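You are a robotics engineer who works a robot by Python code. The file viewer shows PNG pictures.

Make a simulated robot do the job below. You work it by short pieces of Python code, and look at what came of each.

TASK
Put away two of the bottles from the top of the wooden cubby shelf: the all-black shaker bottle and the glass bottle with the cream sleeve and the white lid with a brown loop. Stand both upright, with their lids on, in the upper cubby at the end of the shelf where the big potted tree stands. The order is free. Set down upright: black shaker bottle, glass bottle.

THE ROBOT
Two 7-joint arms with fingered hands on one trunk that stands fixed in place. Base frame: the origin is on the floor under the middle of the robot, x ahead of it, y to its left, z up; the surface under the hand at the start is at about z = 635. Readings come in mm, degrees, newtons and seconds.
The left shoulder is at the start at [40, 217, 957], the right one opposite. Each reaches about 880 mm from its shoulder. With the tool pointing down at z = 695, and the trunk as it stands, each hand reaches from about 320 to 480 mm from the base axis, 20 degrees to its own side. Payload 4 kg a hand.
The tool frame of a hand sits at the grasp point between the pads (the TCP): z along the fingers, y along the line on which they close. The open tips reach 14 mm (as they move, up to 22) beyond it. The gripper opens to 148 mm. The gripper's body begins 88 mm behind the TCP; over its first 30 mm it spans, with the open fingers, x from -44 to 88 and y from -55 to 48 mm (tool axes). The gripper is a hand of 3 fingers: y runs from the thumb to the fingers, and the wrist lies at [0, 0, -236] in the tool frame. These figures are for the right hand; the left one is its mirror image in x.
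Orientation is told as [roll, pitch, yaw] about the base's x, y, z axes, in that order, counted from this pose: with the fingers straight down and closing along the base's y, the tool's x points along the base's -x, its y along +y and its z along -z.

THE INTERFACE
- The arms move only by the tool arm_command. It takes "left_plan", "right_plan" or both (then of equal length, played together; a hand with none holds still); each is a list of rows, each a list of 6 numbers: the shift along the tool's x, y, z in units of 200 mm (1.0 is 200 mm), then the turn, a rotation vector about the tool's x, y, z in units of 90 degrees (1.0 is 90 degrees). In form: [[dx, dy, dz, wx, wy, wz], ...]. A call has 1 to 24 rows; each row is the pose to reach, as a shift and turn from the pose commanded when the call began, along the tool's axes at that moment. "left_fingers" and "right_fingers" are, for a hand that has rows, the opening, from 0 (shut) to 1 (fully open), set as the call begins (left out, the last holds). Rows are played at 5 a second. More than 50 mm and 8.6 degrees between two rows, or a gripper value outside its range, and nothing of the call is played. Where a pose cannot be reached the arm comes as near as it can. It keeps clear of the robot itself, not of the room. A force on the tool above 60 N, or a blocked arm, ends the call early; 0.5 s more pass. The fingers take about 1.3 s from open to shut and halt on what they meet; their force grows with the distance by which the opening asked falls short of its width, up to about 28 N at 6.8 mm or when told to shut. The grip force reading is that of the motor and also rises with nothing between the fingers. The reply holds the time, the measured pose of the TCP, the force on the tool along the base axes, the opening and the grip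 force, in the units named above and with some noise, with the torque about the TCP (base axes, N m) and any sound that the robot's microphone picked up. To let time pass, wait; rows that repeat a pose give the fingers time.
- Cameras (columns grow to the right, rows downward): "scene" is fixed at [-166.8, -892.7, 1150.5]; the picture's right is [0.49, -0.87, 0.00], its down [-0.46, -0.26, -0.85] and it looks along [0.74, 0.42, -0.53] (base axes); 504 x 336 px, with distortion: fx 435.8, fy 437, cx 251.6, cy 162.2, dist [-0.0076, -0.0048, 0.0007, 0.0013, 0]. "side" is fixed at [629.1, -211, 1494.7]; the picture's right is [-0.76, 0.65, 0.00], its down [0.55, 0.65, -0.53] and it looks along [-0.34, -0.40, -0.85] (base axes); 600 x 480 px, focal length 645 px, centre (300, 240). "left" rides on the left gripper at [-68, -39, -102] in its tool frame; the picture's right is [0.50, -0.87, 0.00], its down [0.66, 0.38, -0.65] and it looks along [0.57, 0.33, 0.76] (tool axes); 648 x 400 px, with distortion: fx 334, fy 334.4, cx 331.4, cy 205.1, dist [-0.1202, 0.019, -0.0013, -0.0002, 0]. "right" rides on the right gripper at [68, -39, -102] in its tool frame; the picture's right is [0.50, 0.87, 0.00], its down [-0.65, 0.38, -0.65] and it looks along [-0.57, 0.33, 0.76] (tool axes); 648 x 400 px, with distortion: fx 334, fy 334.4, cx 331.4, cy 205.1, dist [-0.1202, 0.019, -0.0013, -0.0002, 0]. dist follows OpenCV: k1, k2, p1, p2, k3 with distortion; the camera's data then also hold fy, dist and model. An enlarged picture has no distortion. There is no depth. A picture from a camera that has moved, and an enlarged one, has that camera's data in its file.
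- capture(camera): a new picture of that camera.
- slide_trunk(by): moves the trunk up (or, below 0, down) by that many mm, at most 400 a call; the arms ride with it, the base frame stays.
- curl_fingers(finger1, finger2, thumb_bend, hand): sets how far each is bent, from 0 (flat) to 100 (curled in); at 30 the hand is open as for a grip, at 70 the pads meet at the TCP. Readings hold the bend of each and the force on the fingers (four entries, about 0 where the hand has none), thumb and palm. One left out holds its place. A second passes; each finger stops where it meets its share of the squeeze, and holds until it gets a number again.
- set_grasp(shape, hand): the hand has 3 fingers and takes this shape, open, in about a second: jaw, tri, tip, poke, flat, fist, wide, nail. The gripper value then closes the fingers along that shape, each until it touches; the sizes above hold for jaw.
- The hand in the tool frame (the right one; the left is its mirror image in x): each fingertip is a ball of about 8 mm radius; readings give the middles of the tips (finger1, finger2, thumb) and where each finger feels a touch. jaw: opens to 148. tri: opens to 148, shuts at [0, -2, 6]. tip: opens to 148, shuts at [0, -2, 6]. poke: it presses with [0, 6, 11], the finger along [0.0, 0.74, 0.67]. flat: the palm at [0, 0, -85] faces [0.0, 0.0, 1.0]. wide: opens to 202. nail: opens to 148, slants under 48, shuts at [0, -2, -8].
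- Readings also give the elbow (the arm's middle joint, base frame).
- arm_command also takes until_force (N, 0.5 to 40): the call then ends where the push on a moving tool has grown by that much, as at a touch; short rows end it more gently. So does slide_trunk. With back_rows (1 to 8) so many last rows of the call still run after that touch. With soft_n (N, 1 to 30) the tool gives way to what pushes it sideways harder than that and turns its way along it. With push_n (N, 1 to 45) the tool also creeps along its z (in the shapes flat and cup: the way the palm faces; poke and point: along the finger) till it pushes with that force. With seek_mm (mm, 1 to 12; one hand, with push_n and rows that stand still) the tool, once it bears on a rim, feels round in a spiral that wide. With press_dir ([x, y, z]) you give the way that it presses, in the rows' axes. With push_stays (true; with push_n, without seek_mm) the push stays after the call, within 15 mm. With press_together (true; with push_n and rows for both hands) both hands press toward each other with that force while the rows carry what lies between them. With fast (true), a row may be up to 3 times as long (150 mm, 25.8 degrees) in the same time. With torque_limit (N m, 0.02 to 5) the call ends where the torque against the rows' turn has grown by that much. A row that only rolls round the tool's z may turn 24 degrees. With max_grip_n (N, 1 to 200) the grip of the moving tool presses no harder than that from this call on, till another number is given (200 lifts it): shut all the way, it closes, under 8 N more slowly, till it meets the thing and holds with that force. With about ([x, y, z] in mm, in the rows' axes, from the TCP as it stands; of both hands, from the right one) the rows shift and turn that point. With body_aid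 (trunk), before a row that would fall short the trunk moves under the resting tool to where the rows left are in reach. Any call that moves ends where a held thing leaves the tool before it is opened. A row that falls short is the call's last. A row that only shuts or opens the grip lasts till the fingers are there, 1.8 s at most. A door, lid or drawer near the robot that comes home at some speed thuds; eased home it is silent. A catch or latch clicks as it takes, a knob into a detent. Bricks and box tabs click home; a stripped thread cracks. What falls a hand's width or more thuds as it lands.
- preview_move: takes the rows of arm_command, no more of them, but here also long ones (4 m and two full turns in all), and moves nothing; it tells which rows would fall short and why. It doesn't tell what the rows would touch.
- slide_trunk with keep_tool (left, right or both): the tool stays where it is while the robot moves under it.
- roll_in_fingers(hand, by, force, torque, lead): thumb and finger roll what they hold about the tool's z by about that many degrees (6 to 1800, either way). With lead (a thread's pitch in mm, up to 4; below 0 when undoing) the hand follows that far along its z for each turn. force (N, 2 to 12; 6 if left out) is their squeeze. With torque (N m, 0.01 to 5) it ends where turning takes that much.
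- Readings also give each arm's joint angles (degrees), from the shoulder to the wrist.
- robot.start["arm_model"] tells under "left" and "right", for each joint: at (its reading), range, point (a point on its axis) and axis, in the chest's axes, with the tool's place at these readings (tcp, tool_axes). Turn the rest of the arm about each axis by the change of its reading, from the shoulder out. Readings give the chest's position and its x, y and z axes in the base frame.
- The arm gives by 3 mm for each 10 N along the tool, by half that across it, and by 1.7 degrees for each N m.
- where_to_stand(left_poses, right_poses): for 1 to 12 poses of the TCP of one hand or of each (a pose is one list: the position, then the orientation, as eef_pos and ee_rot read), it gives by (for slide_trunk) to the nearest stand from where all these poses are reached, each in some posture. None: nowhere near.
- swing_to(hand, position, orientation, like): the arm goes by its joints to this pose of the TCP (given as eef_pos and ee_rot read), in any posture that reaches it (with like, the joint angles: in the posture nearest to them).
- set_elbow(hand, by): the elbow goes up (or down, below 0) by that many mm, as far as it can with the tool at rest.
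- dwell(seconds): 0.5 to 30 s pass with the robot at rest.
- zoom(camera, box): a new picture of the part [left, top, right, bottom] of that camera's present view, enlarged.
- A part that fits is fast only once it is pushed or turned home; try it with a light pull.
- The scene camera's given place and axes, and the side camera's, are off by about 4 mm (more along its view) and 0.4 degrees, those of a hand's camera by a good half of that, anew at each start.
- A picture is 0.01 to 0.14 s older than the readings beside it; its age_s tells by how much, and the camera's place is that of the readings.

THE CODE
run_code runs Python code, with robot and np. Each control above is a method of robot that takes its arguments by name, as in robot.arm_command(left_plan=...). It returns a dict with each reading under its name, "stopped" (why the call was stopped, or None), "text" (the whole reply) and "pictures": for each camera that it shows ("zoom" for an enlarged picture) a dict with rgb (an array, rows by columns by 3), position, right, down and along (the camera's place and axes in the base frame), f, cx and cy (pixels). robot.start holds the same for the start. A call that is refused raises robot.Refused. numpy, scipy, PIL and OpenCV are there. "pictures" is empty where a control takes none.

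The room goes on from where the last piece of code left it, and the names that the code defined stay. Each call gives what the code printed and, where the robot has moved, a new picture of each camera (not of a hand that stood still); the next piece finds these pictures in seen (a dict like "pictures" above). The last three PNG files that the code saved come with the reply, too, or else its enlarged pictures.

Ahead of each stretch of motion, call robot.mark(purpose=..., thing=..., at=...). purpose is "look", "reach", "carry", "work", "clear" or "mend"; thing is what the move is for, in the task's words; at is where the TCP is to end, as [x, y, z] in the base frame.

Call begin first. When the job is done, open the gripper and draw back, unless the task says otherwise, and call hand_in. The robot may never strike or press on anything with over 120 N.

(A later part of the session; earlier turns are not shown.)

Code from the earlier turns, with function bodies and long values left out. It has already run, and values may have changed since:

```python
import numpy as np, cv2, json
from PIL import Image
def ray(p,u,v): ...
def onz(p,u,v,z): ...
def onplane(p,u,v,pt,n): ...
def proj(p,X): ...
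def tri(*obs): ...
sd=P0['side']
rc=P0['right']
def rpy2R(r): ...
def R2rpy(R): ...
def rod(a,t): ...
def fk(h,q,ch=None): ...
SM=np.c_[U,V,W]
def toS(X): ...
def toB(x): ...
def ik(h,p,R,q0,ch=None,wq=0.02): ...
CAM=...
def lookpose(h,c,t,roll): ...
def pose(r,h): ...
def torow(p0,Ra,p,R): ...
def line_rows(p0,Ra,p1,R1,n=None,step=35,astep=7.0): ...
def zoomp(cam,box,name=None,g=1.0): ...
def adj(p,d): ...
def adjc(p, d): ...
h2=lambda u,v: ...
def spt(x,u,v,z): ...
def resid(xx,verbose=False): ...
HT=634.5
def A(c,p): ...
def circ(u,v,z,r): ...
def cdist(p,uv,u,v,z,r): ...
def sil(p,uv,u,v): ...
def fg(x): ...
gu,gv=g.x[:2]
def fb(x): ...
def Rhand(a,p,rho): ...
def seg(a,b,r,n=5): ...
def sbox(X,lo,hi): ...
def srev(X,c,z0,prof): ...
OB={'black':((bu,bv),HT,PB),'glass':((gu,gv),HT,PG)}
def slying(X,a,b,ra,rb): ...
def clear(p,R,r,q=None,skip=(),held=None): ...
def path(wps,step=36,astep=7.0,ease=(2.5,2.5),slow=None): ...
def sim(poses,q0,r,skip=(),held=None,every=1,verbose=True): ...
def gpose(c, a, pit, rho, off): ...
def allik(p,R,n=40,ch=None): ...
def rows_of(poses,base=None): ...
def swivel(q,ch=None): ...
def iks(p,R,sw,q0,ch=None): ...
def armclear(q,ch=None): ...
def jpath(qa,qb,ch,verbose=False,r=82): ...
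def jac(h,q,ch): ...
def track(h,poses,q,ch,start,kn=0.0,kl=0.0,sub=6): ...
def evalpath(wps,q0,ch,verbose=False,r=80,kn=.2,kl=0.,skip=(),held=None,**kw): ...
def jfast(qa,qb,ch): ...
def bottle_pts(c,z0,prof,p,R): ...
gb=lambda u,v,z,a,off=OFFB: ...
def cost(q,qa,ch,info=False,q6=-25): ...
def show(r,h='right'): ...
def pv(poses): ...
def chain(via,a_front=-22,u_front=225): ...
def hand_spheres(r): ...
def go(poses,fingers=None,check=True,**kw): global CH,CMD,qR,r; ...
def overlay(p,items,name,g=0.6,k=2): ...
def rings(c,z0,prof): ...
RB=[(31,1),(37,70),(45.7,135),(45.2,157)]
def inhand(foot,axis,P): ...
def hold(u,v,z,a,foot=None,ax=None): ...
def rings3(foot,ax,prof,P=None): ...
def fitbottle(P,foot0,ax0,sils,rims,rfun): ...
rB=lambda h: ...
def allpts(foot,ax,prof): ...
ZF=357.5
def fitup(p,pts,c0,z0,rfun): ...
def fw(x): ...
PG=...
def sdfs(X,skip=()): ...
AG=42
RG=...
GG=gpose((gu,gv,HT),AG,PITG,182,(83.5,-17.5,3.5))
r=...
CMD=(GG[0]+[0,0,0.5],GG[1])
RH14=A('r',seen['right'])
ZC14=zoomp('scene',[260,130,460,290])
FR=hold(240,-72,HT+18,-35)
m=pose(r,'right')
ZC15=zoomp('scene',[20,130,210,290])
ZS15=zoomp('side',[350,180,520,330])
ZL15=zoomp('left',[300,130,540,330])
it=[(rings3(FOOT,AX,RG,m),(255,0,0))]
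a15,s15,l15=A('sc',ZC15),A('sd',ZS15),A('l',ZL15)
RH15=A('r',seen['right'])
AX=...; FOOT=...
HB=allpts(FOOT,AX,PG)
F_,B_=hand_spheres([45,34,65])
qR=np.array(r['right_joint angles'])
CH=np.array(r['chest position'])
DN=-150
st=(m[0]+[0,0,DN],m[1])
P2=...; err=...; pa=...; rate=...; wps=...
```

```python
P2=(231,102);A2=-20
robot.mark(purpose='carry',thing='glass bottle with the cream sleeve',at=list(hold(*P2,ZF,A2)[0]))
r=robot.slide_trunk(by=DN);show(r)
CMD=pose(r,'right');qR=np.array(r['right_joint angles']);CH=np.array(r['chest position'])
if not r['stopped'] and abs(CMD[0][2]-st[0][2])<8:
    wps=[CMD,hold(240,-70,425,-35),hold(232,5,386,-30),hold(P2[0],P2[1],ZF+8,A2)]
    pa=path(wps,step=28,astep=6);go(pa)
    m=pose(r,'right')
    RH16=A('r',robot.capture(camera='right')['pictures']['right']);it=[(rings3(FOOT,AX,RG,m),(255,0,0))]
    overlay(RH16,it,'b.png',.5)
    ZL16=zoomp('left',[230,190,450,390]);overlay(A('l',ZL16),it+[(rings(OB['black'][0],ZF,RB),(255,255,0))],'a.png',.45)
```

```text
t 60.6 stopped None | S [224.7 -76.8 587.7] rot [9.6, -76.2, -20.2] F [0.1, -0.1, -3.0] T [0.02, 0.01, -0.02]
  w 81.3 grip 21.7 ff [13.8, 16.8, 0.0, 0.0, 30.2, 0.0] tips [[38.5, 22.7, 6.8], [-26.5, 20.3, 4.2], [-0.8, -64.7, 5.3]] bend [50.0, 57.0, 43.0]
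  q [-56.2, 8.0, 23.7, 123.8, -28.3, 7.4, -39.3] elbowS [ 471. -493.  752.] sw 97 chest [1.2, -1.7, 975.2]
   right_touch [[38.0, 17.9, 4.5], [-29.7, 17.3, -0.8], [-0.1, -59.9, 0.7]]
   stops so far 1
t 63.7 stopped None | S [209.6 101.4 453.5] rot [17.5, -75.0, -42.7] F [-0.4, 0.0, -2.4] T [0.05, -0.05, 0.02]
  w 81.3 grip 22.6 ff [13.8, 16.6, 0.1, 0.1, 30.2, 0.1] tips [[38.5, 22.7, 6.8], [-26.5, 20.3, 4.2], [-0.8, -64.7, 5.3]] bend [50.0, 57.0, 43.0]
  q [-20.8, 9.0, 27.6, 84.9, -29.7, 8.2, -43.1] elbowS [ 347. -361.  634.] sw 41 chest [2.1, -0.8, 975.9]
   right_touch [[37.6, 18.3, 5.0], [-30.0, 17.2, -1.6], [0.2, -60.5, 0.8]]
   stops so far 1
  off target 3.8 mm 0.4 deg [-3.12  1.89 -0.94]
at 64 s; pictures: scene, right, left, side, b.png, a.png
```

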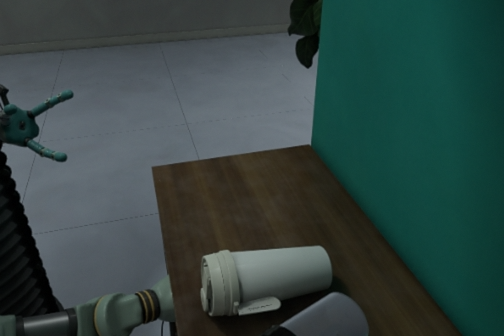

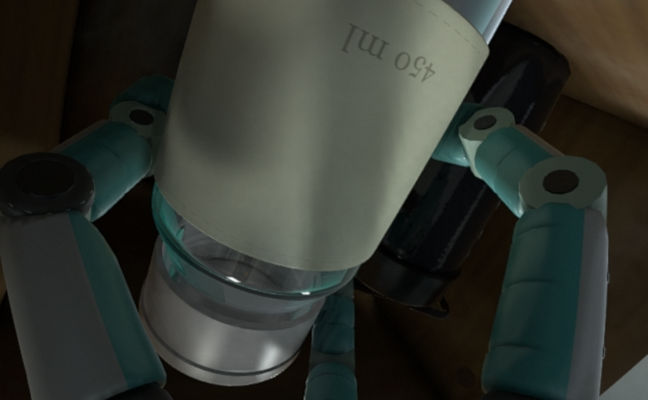

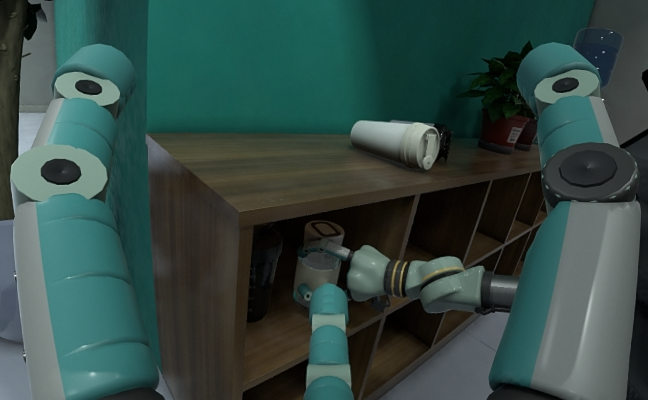

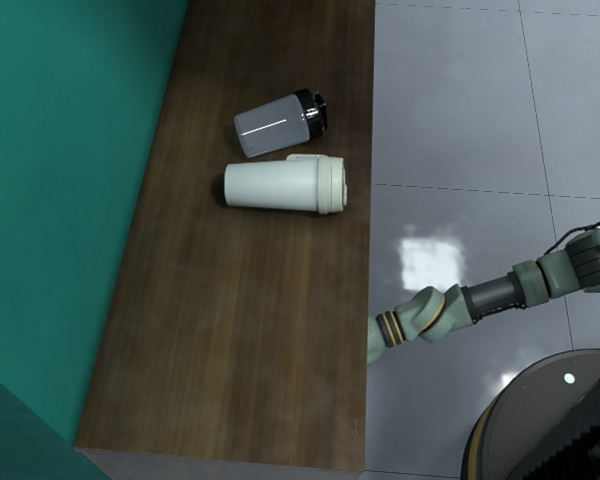

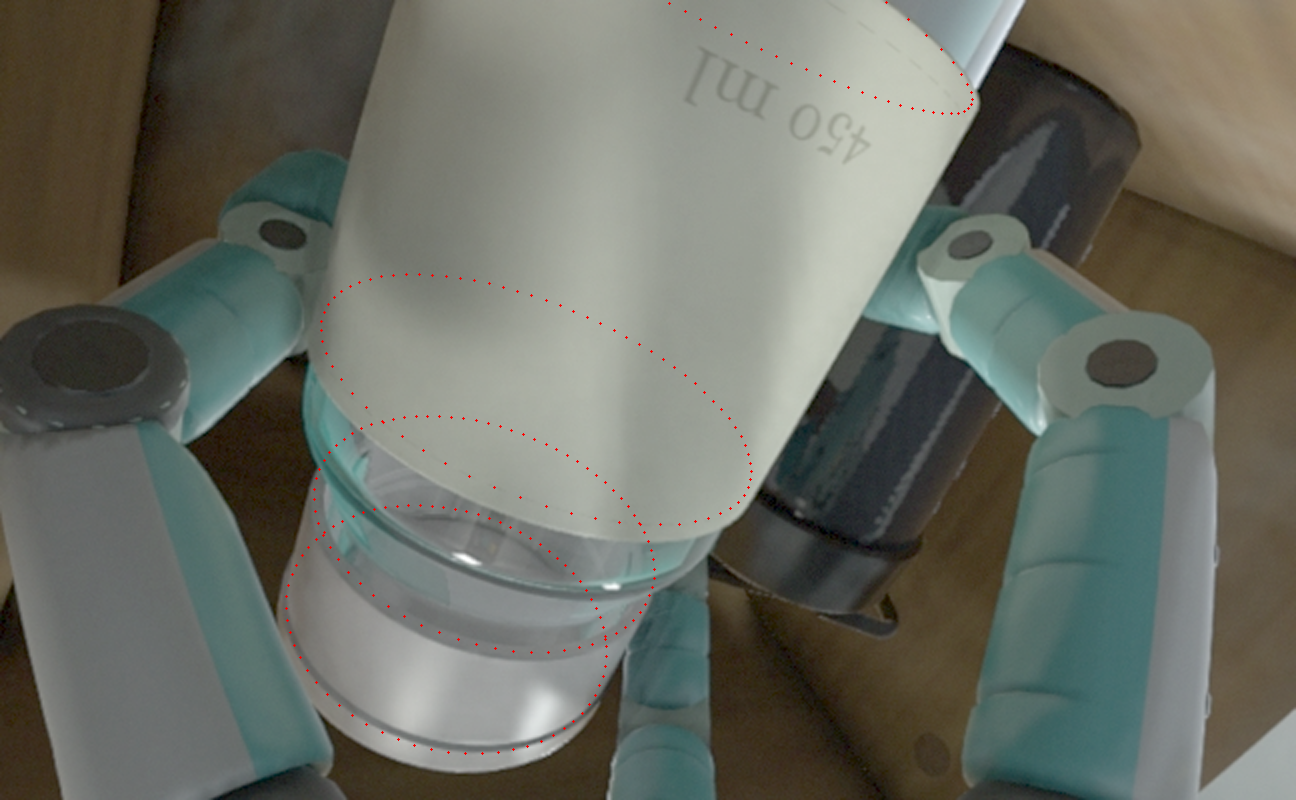

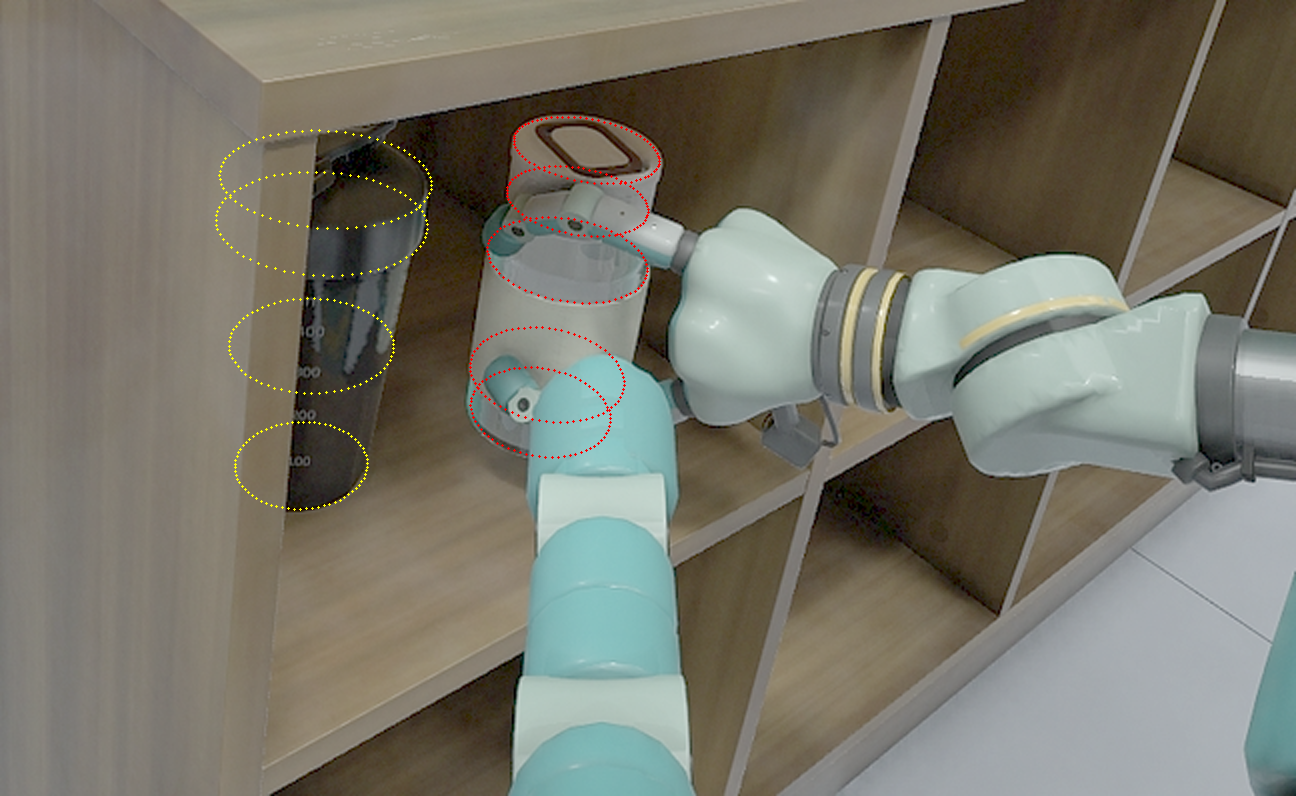

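```python
CMD=m;print(toS(m[0]+m[1]@FOOT),np.degrees((m[1]@AX)@SM)[:2])
pa=[(m[0]-[0,0,2.0*(i+1)],m[1]) for i in range(8)]
robot.mark(purpose='carry',thing='glass bottle with the cream sleeve',at=list(m[0]-[0,0,8]))
go(pa,until_force=4.0)
m=pose(r,'right');print('foot',toS(m[0]+m[1]@FOOT))
```

```text
[227.6  104.31 364.51] [ 0.17 -0.2 ]
t 65.9 stopped stopped in row 8 (right hand): the force on the tool changed by as much as was asked; the commanded pose now lies on the row's line, as far along as the tool got | S [210.9 100.6 444.3] rot [17.2, -75.0, -42.4] F [0.8, -0.3, 0.0] T [0.0, 0.01, -0.01]
  w 81.2 grip 22.2 ff [13.8, 16.4, 0.0, 0.0, 30.8, 0.0] tips [[37.6, 23.0, 4.5], [-28.1, 19.5, 3.4], [-0.8, -64.7, 5.3]] bend [51.0, 57.0, 43.0]
  q [-19.7, 8.4, 28.4, 82.4, -30.6, 10.5, -44.5] elbowS [ 339. -360.  632.] sw 39 chest [2.0, -0.7, 975.9]
   right_touch [[36.6, 17.9, 5.0], [-30.1, 15.9, -1.1], [-0.1, -61.1, 1.5]]
   stops so far 1
   stopped in row 8 (right hand) the force on the tool changed by as much as was asked; the commanded pose now lies on the row's line, as far along as the tool got
  off target 7.0 mm 0.1 deg [ 1.34 -0.78  6.8 ]
foot [229.06 103.54 355.34]
at 66 s; pictures: scene, right, side
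```

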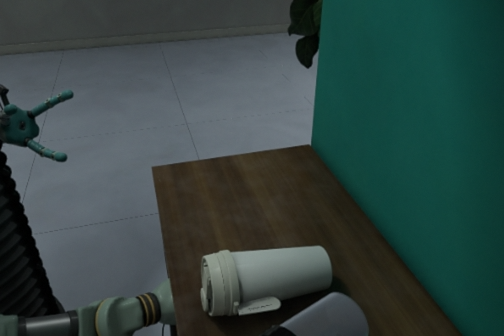

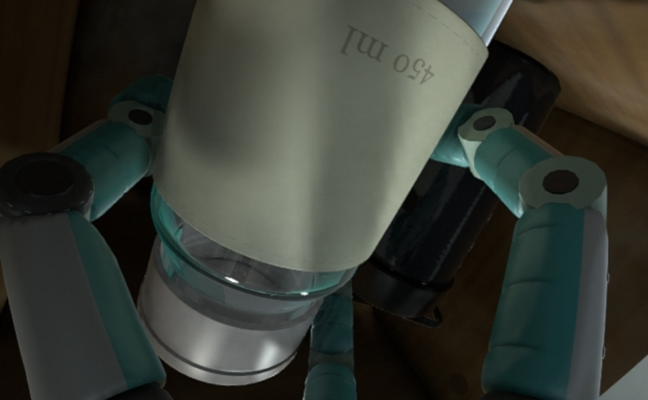

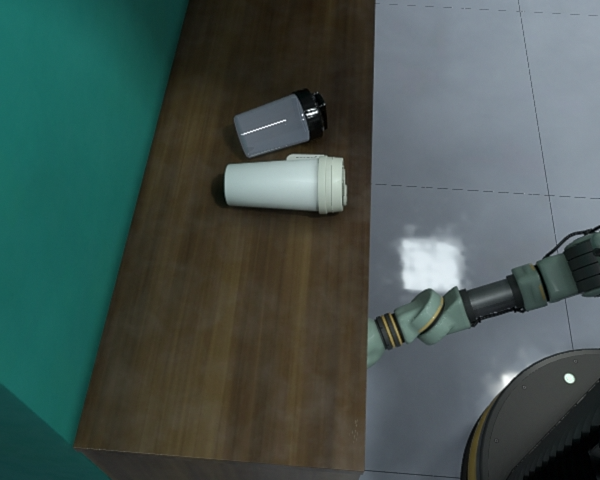

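```python
CMD=m;fs2=toS(m[0]+m[1]@FOOT);OB['glass']=((fs2[0],fs2[1]),fs2[2],PG)
print({k:round(v) for k,v in clear(*m,75,skip=('loop',)).items() if v<40})
END=(toB([232,-92,490]),Rhand(-35,14,184))
robot.mark(purpose='clear',thing='glass bottle with the cream sleeve',at=list(END[0]))
go([m],fingers=0.91,check=False);
```

```text
{'fing-div': 35, 'fing-floor': 16, 'fing-black': 15, 'fing-glass': 2, 'body-div': 23, 'body-floor': 22, 'body-glass': 39}
t 67.5 stopped None | S [211.4 100.3 444.5] rot [17.2, -75.0, -42.4] F [0.1, -0.7, 0.5] T [0.01, 0.07, -0.01]
  w 135.2 grip 0.0 ff [0.0, 0.0, 0.0, 0.1, 0.1, 0.1] tips [[65.0, 36.5, 5.5], [-65.8, 37.8, 5.7], [-0.3, -75.5, 6.1]] bend [34.0, 33.0, 33.0]
  q [-19.7, 8.4, 28.5, 82.3, -30.7, 10.6, -44.6] elbowS [ 342. -362.  627.] sw 39 chest [1.9, -0.5, 975.9]
   left_mean force [0.1, -0.03, 0.19]
   right_mean force [0.19, 0.15, -0.03]
   stops so far 1
  off target 0.5 mm 0.0 deg [ 0.42 -0.28  0.2 ]
at 68 s; pictures: scene, right, side
```

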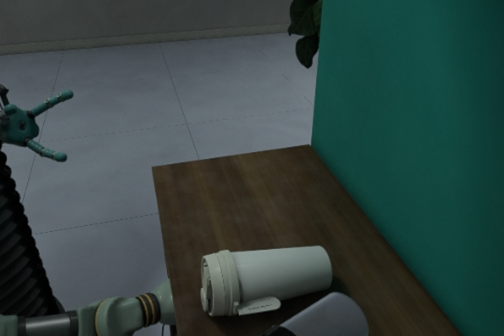

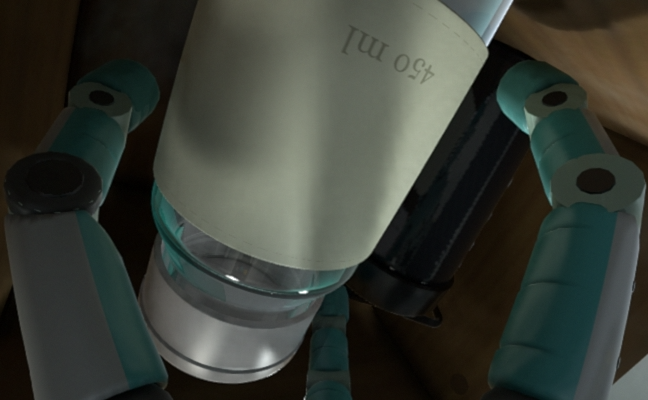

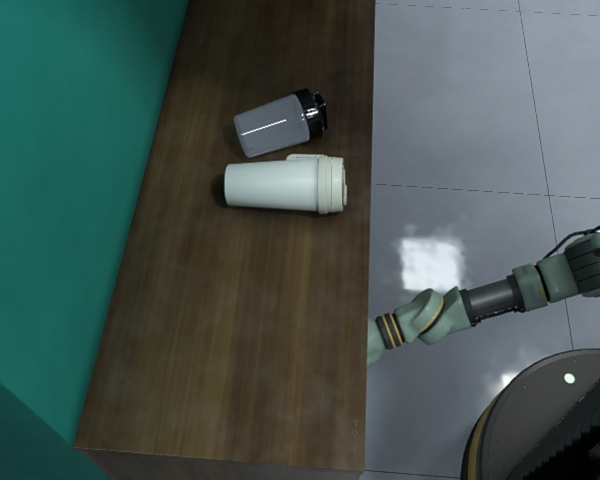

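```python
m=pose(r,'right');CMD=m;qR=np.array(r['right_joint angles']);CH=np.array(r['chest position'])
yh=m[1][:,1]*[1,1,0]
W1=(m[0]-m[1][:,2]*52-yh*1.0,m[1])
END=(toB([250,-105,470]),Rhand(-36,20,184))
wps=[CMD,W1,(toB([232,-20,464]),Rhand(-28,17,184)),END]
pa,Q,err,rate=evalpath(wps,qR,CH,verbose=2,r=75.5,skip=('loop',),step=30,astep=6);print(len(pa),err,rate,pv(pa),fk('right',Q[-1],CH)[2][3])
cam=dict(rc);cam['position']=END[0]+END[1]@CAM['right'][0];cam['right'],cam['down'],cam['along']=(END[1]@CAM['right'][1]).T
print(proj(cam,toB([[106,137,ZF],[106,137,ZF+182],[229,103,ZF],[229,103,ZF+158]])))
```

```text
0 [214.  95. 446.] [-20.   9.  29.  82. -30.  11. -45.] 0 sw 41 el [ 343. -363.  631.]
2 [230.  56. 457.] [-26.   6.  29.  89. -30.  11. -45.] 0 sw 48 el [ 358. -403.  641.]
4 [231.  -1. 463.] [-35.   6.  26.  96. -30.  13. -45.] 0 sw 65 el [ 391. -440.  666.]
6 [237. -57. 467.] [-44.   6.  23. 100. -30.  17. -46.] 0 sw 86 el [ 424. -468.  697.]
8 [248. -99. 470.] [-50.   6.  22. 102. -31.  21. -48.] 0 sw 102 el [ 442. -490.  722.]
9 [ 250. -105.  470.] [-51.   6.  22. 102. -30.  22. -49.] 0 sw 104 el [ 445. -492.  726.]
{'fing-glass': (2, 1), 'fing-div': (14, 3), 'fing-floor': (18, 0), 'fing-black': (21, 0), 'body-div': (22, 0), 'body-floor': (26, 0), 'body-glass': (44, 0)}
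10 0.0013879696918823639 4.622439010821246 every row is in reach [-224.25 -264.26  725.9 ]
[[313.67   0.27]
 [253.03 152.37]
 [231.69 -70.33]
 [167.53 120.9 ]]
at 68 s; pictures: scene, side
```

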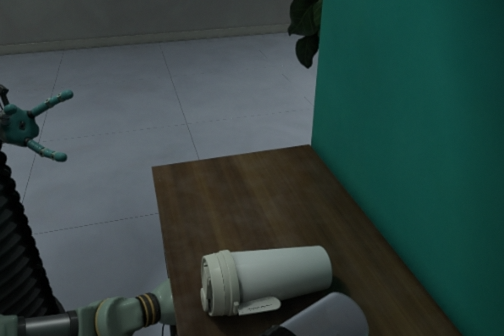

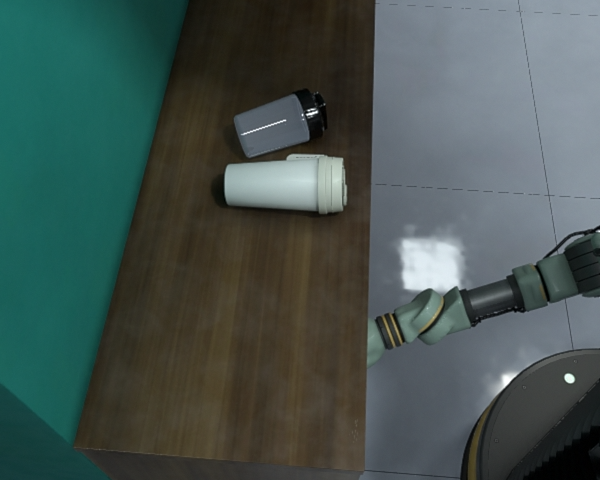

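```python
robot.mark(purpose='clear',thing='glass bottle with the cream sleeve',at=list(END[0]))
go(pa)
it=[(rings(OB['black'][0],ZF-1,RB),(255,255,0)),(rings(OB['glass'][0],ZF-1,RG),(255,0,0))]
ZL17=zoomp('left',[215,185,415,355]);overlay(A('l',ZL17),it,'a.png',.45)
ZR17=zoomp('right',[100,0,420,200]);overlay(A('r',ZR17),it,'b.png',.45)
sd2=robot.capture(camera='side')['pictures']['side']
Image.fromarray(np.hstack([sd['rgb'][60:260,190:380],sd2['rgb'][60:260,190:380]])).resize((1140,600),Image.LANCZOS).save('c.png')
```

```text
t 70.1 stopped None | S [ 247.6 -105.1  468.8] rot [10.9, -69.6, -20.7] F [-0.1, 0.8, 0.1] T [-0.01, 0.0, 0.01]
  w 135.2 grip 0.1 ff [0.0, 0.0, 0.1, 0.0, 0.0, 0.0] tips [[66.2, 37.3, 7.3], [-65.8, 37.8, 5.7], [0.0, -75.0, 5.8]] bend [34.0, 33.0, 33.0]
  q [-50.4, 4.6, 22.9, 101.9, -33.8, 22.6, -46.6] elbowS [ 440. -496.  723.] sw 103 chest [1.8, 0.4, 976.5]
   stops so far 1
  off target 2.7 mm 0.1 deg [-2.44 -0.15 -1.2 ]
at 70 s; pictures: scene, right, side, a.png, b.png, c.png
```

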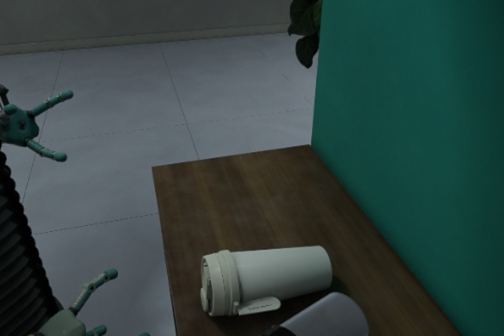

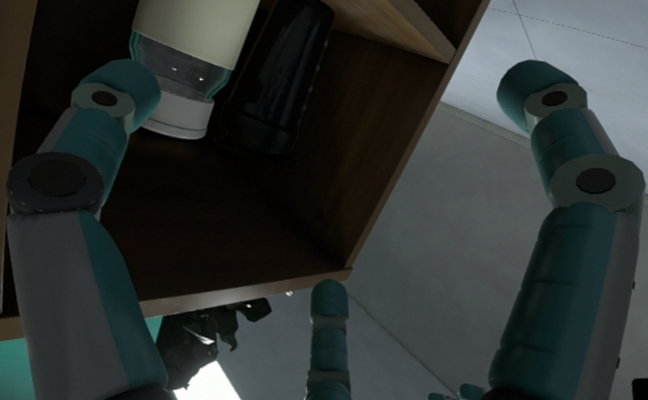

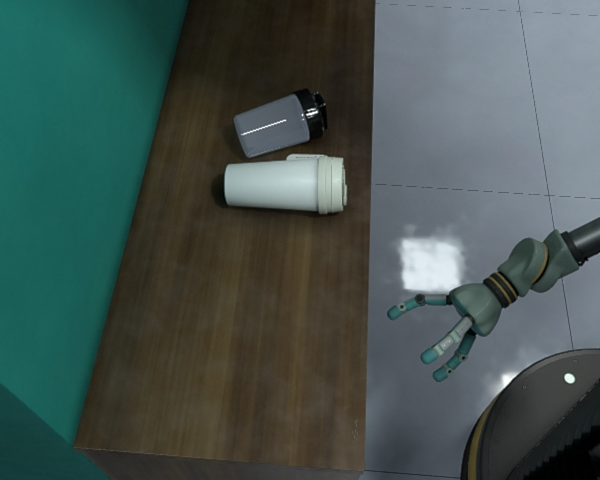

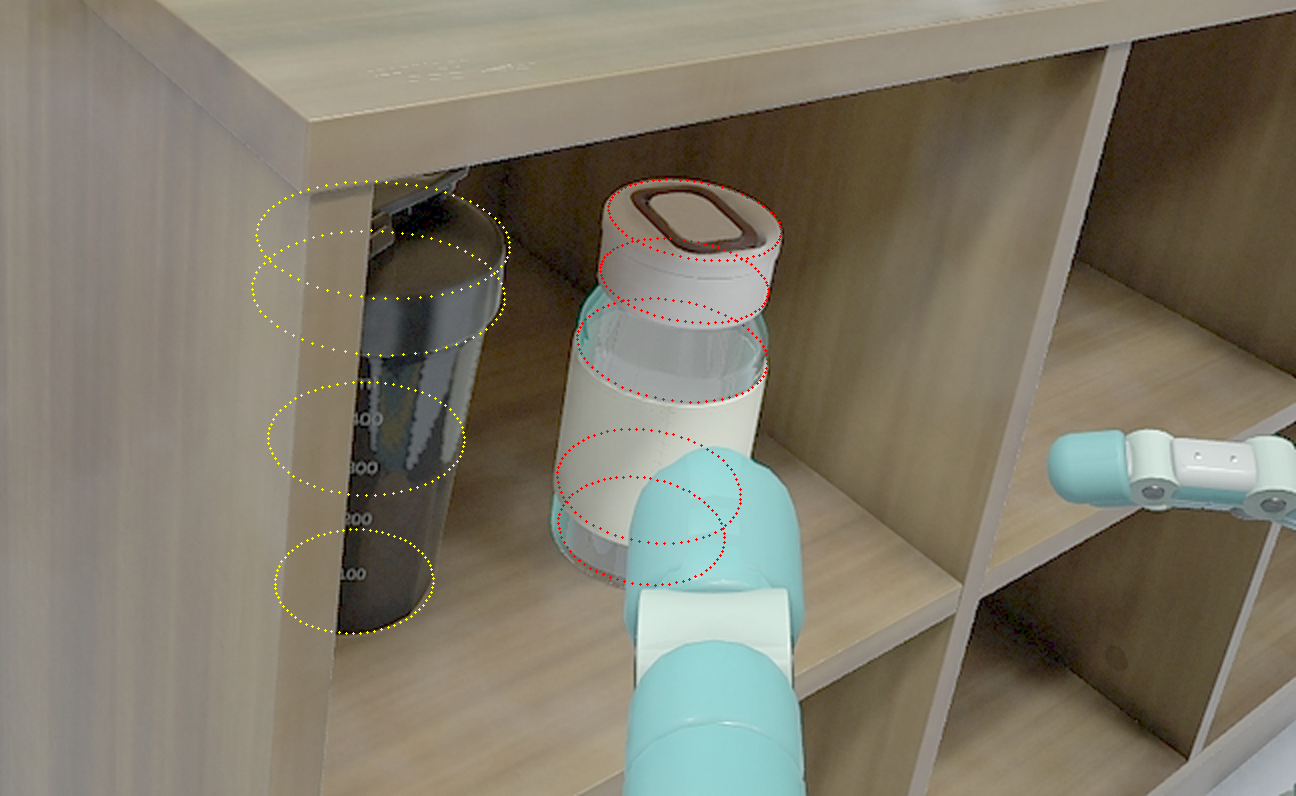

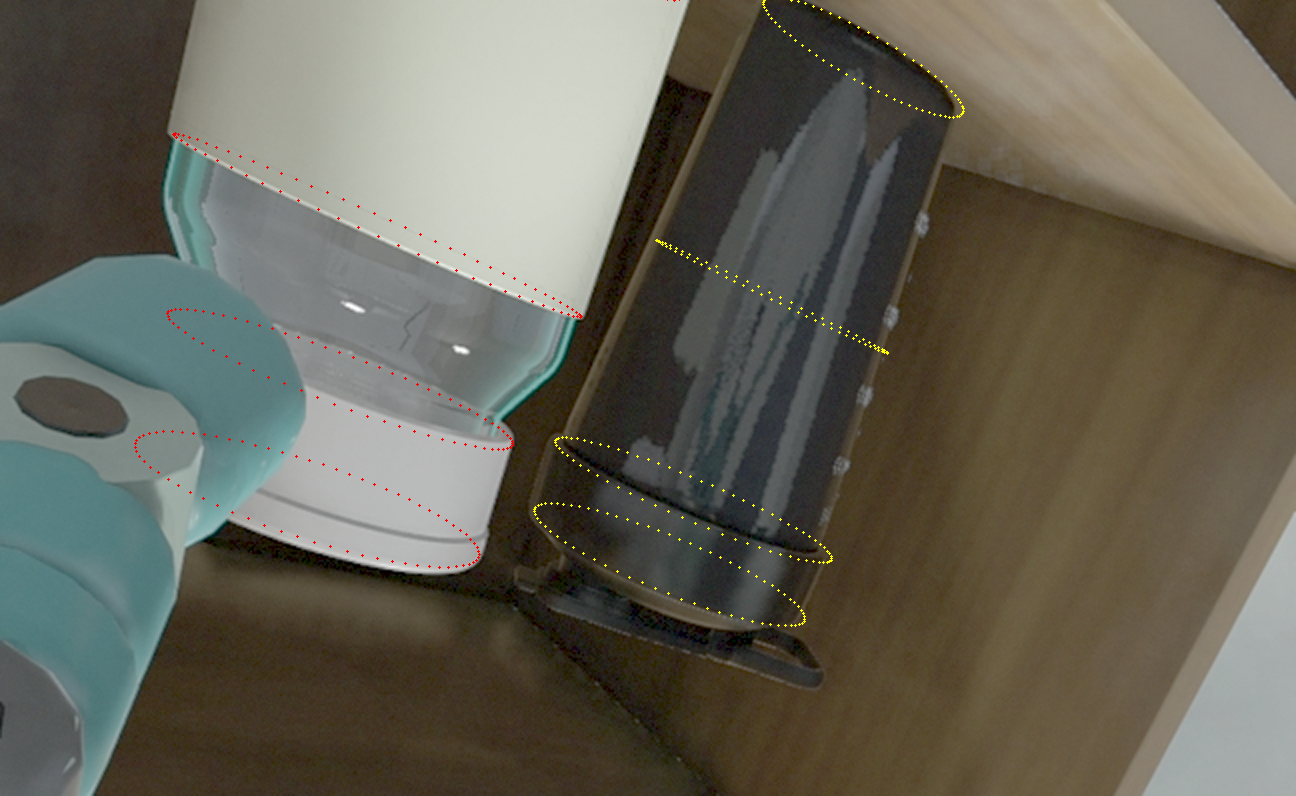

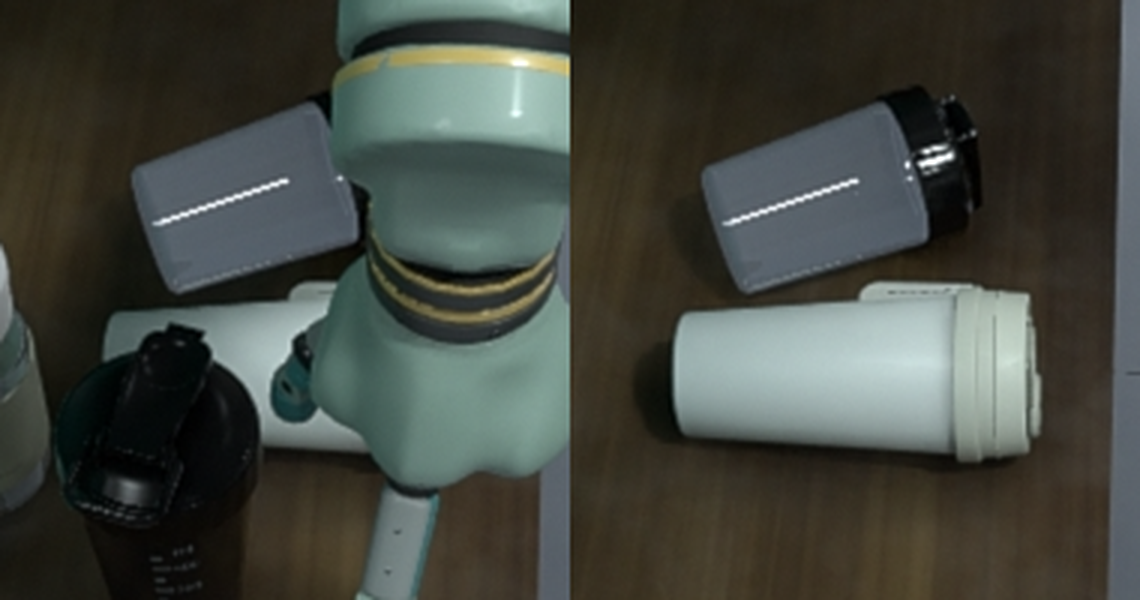

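Request:
hand_in()

```text
Handed in.
```

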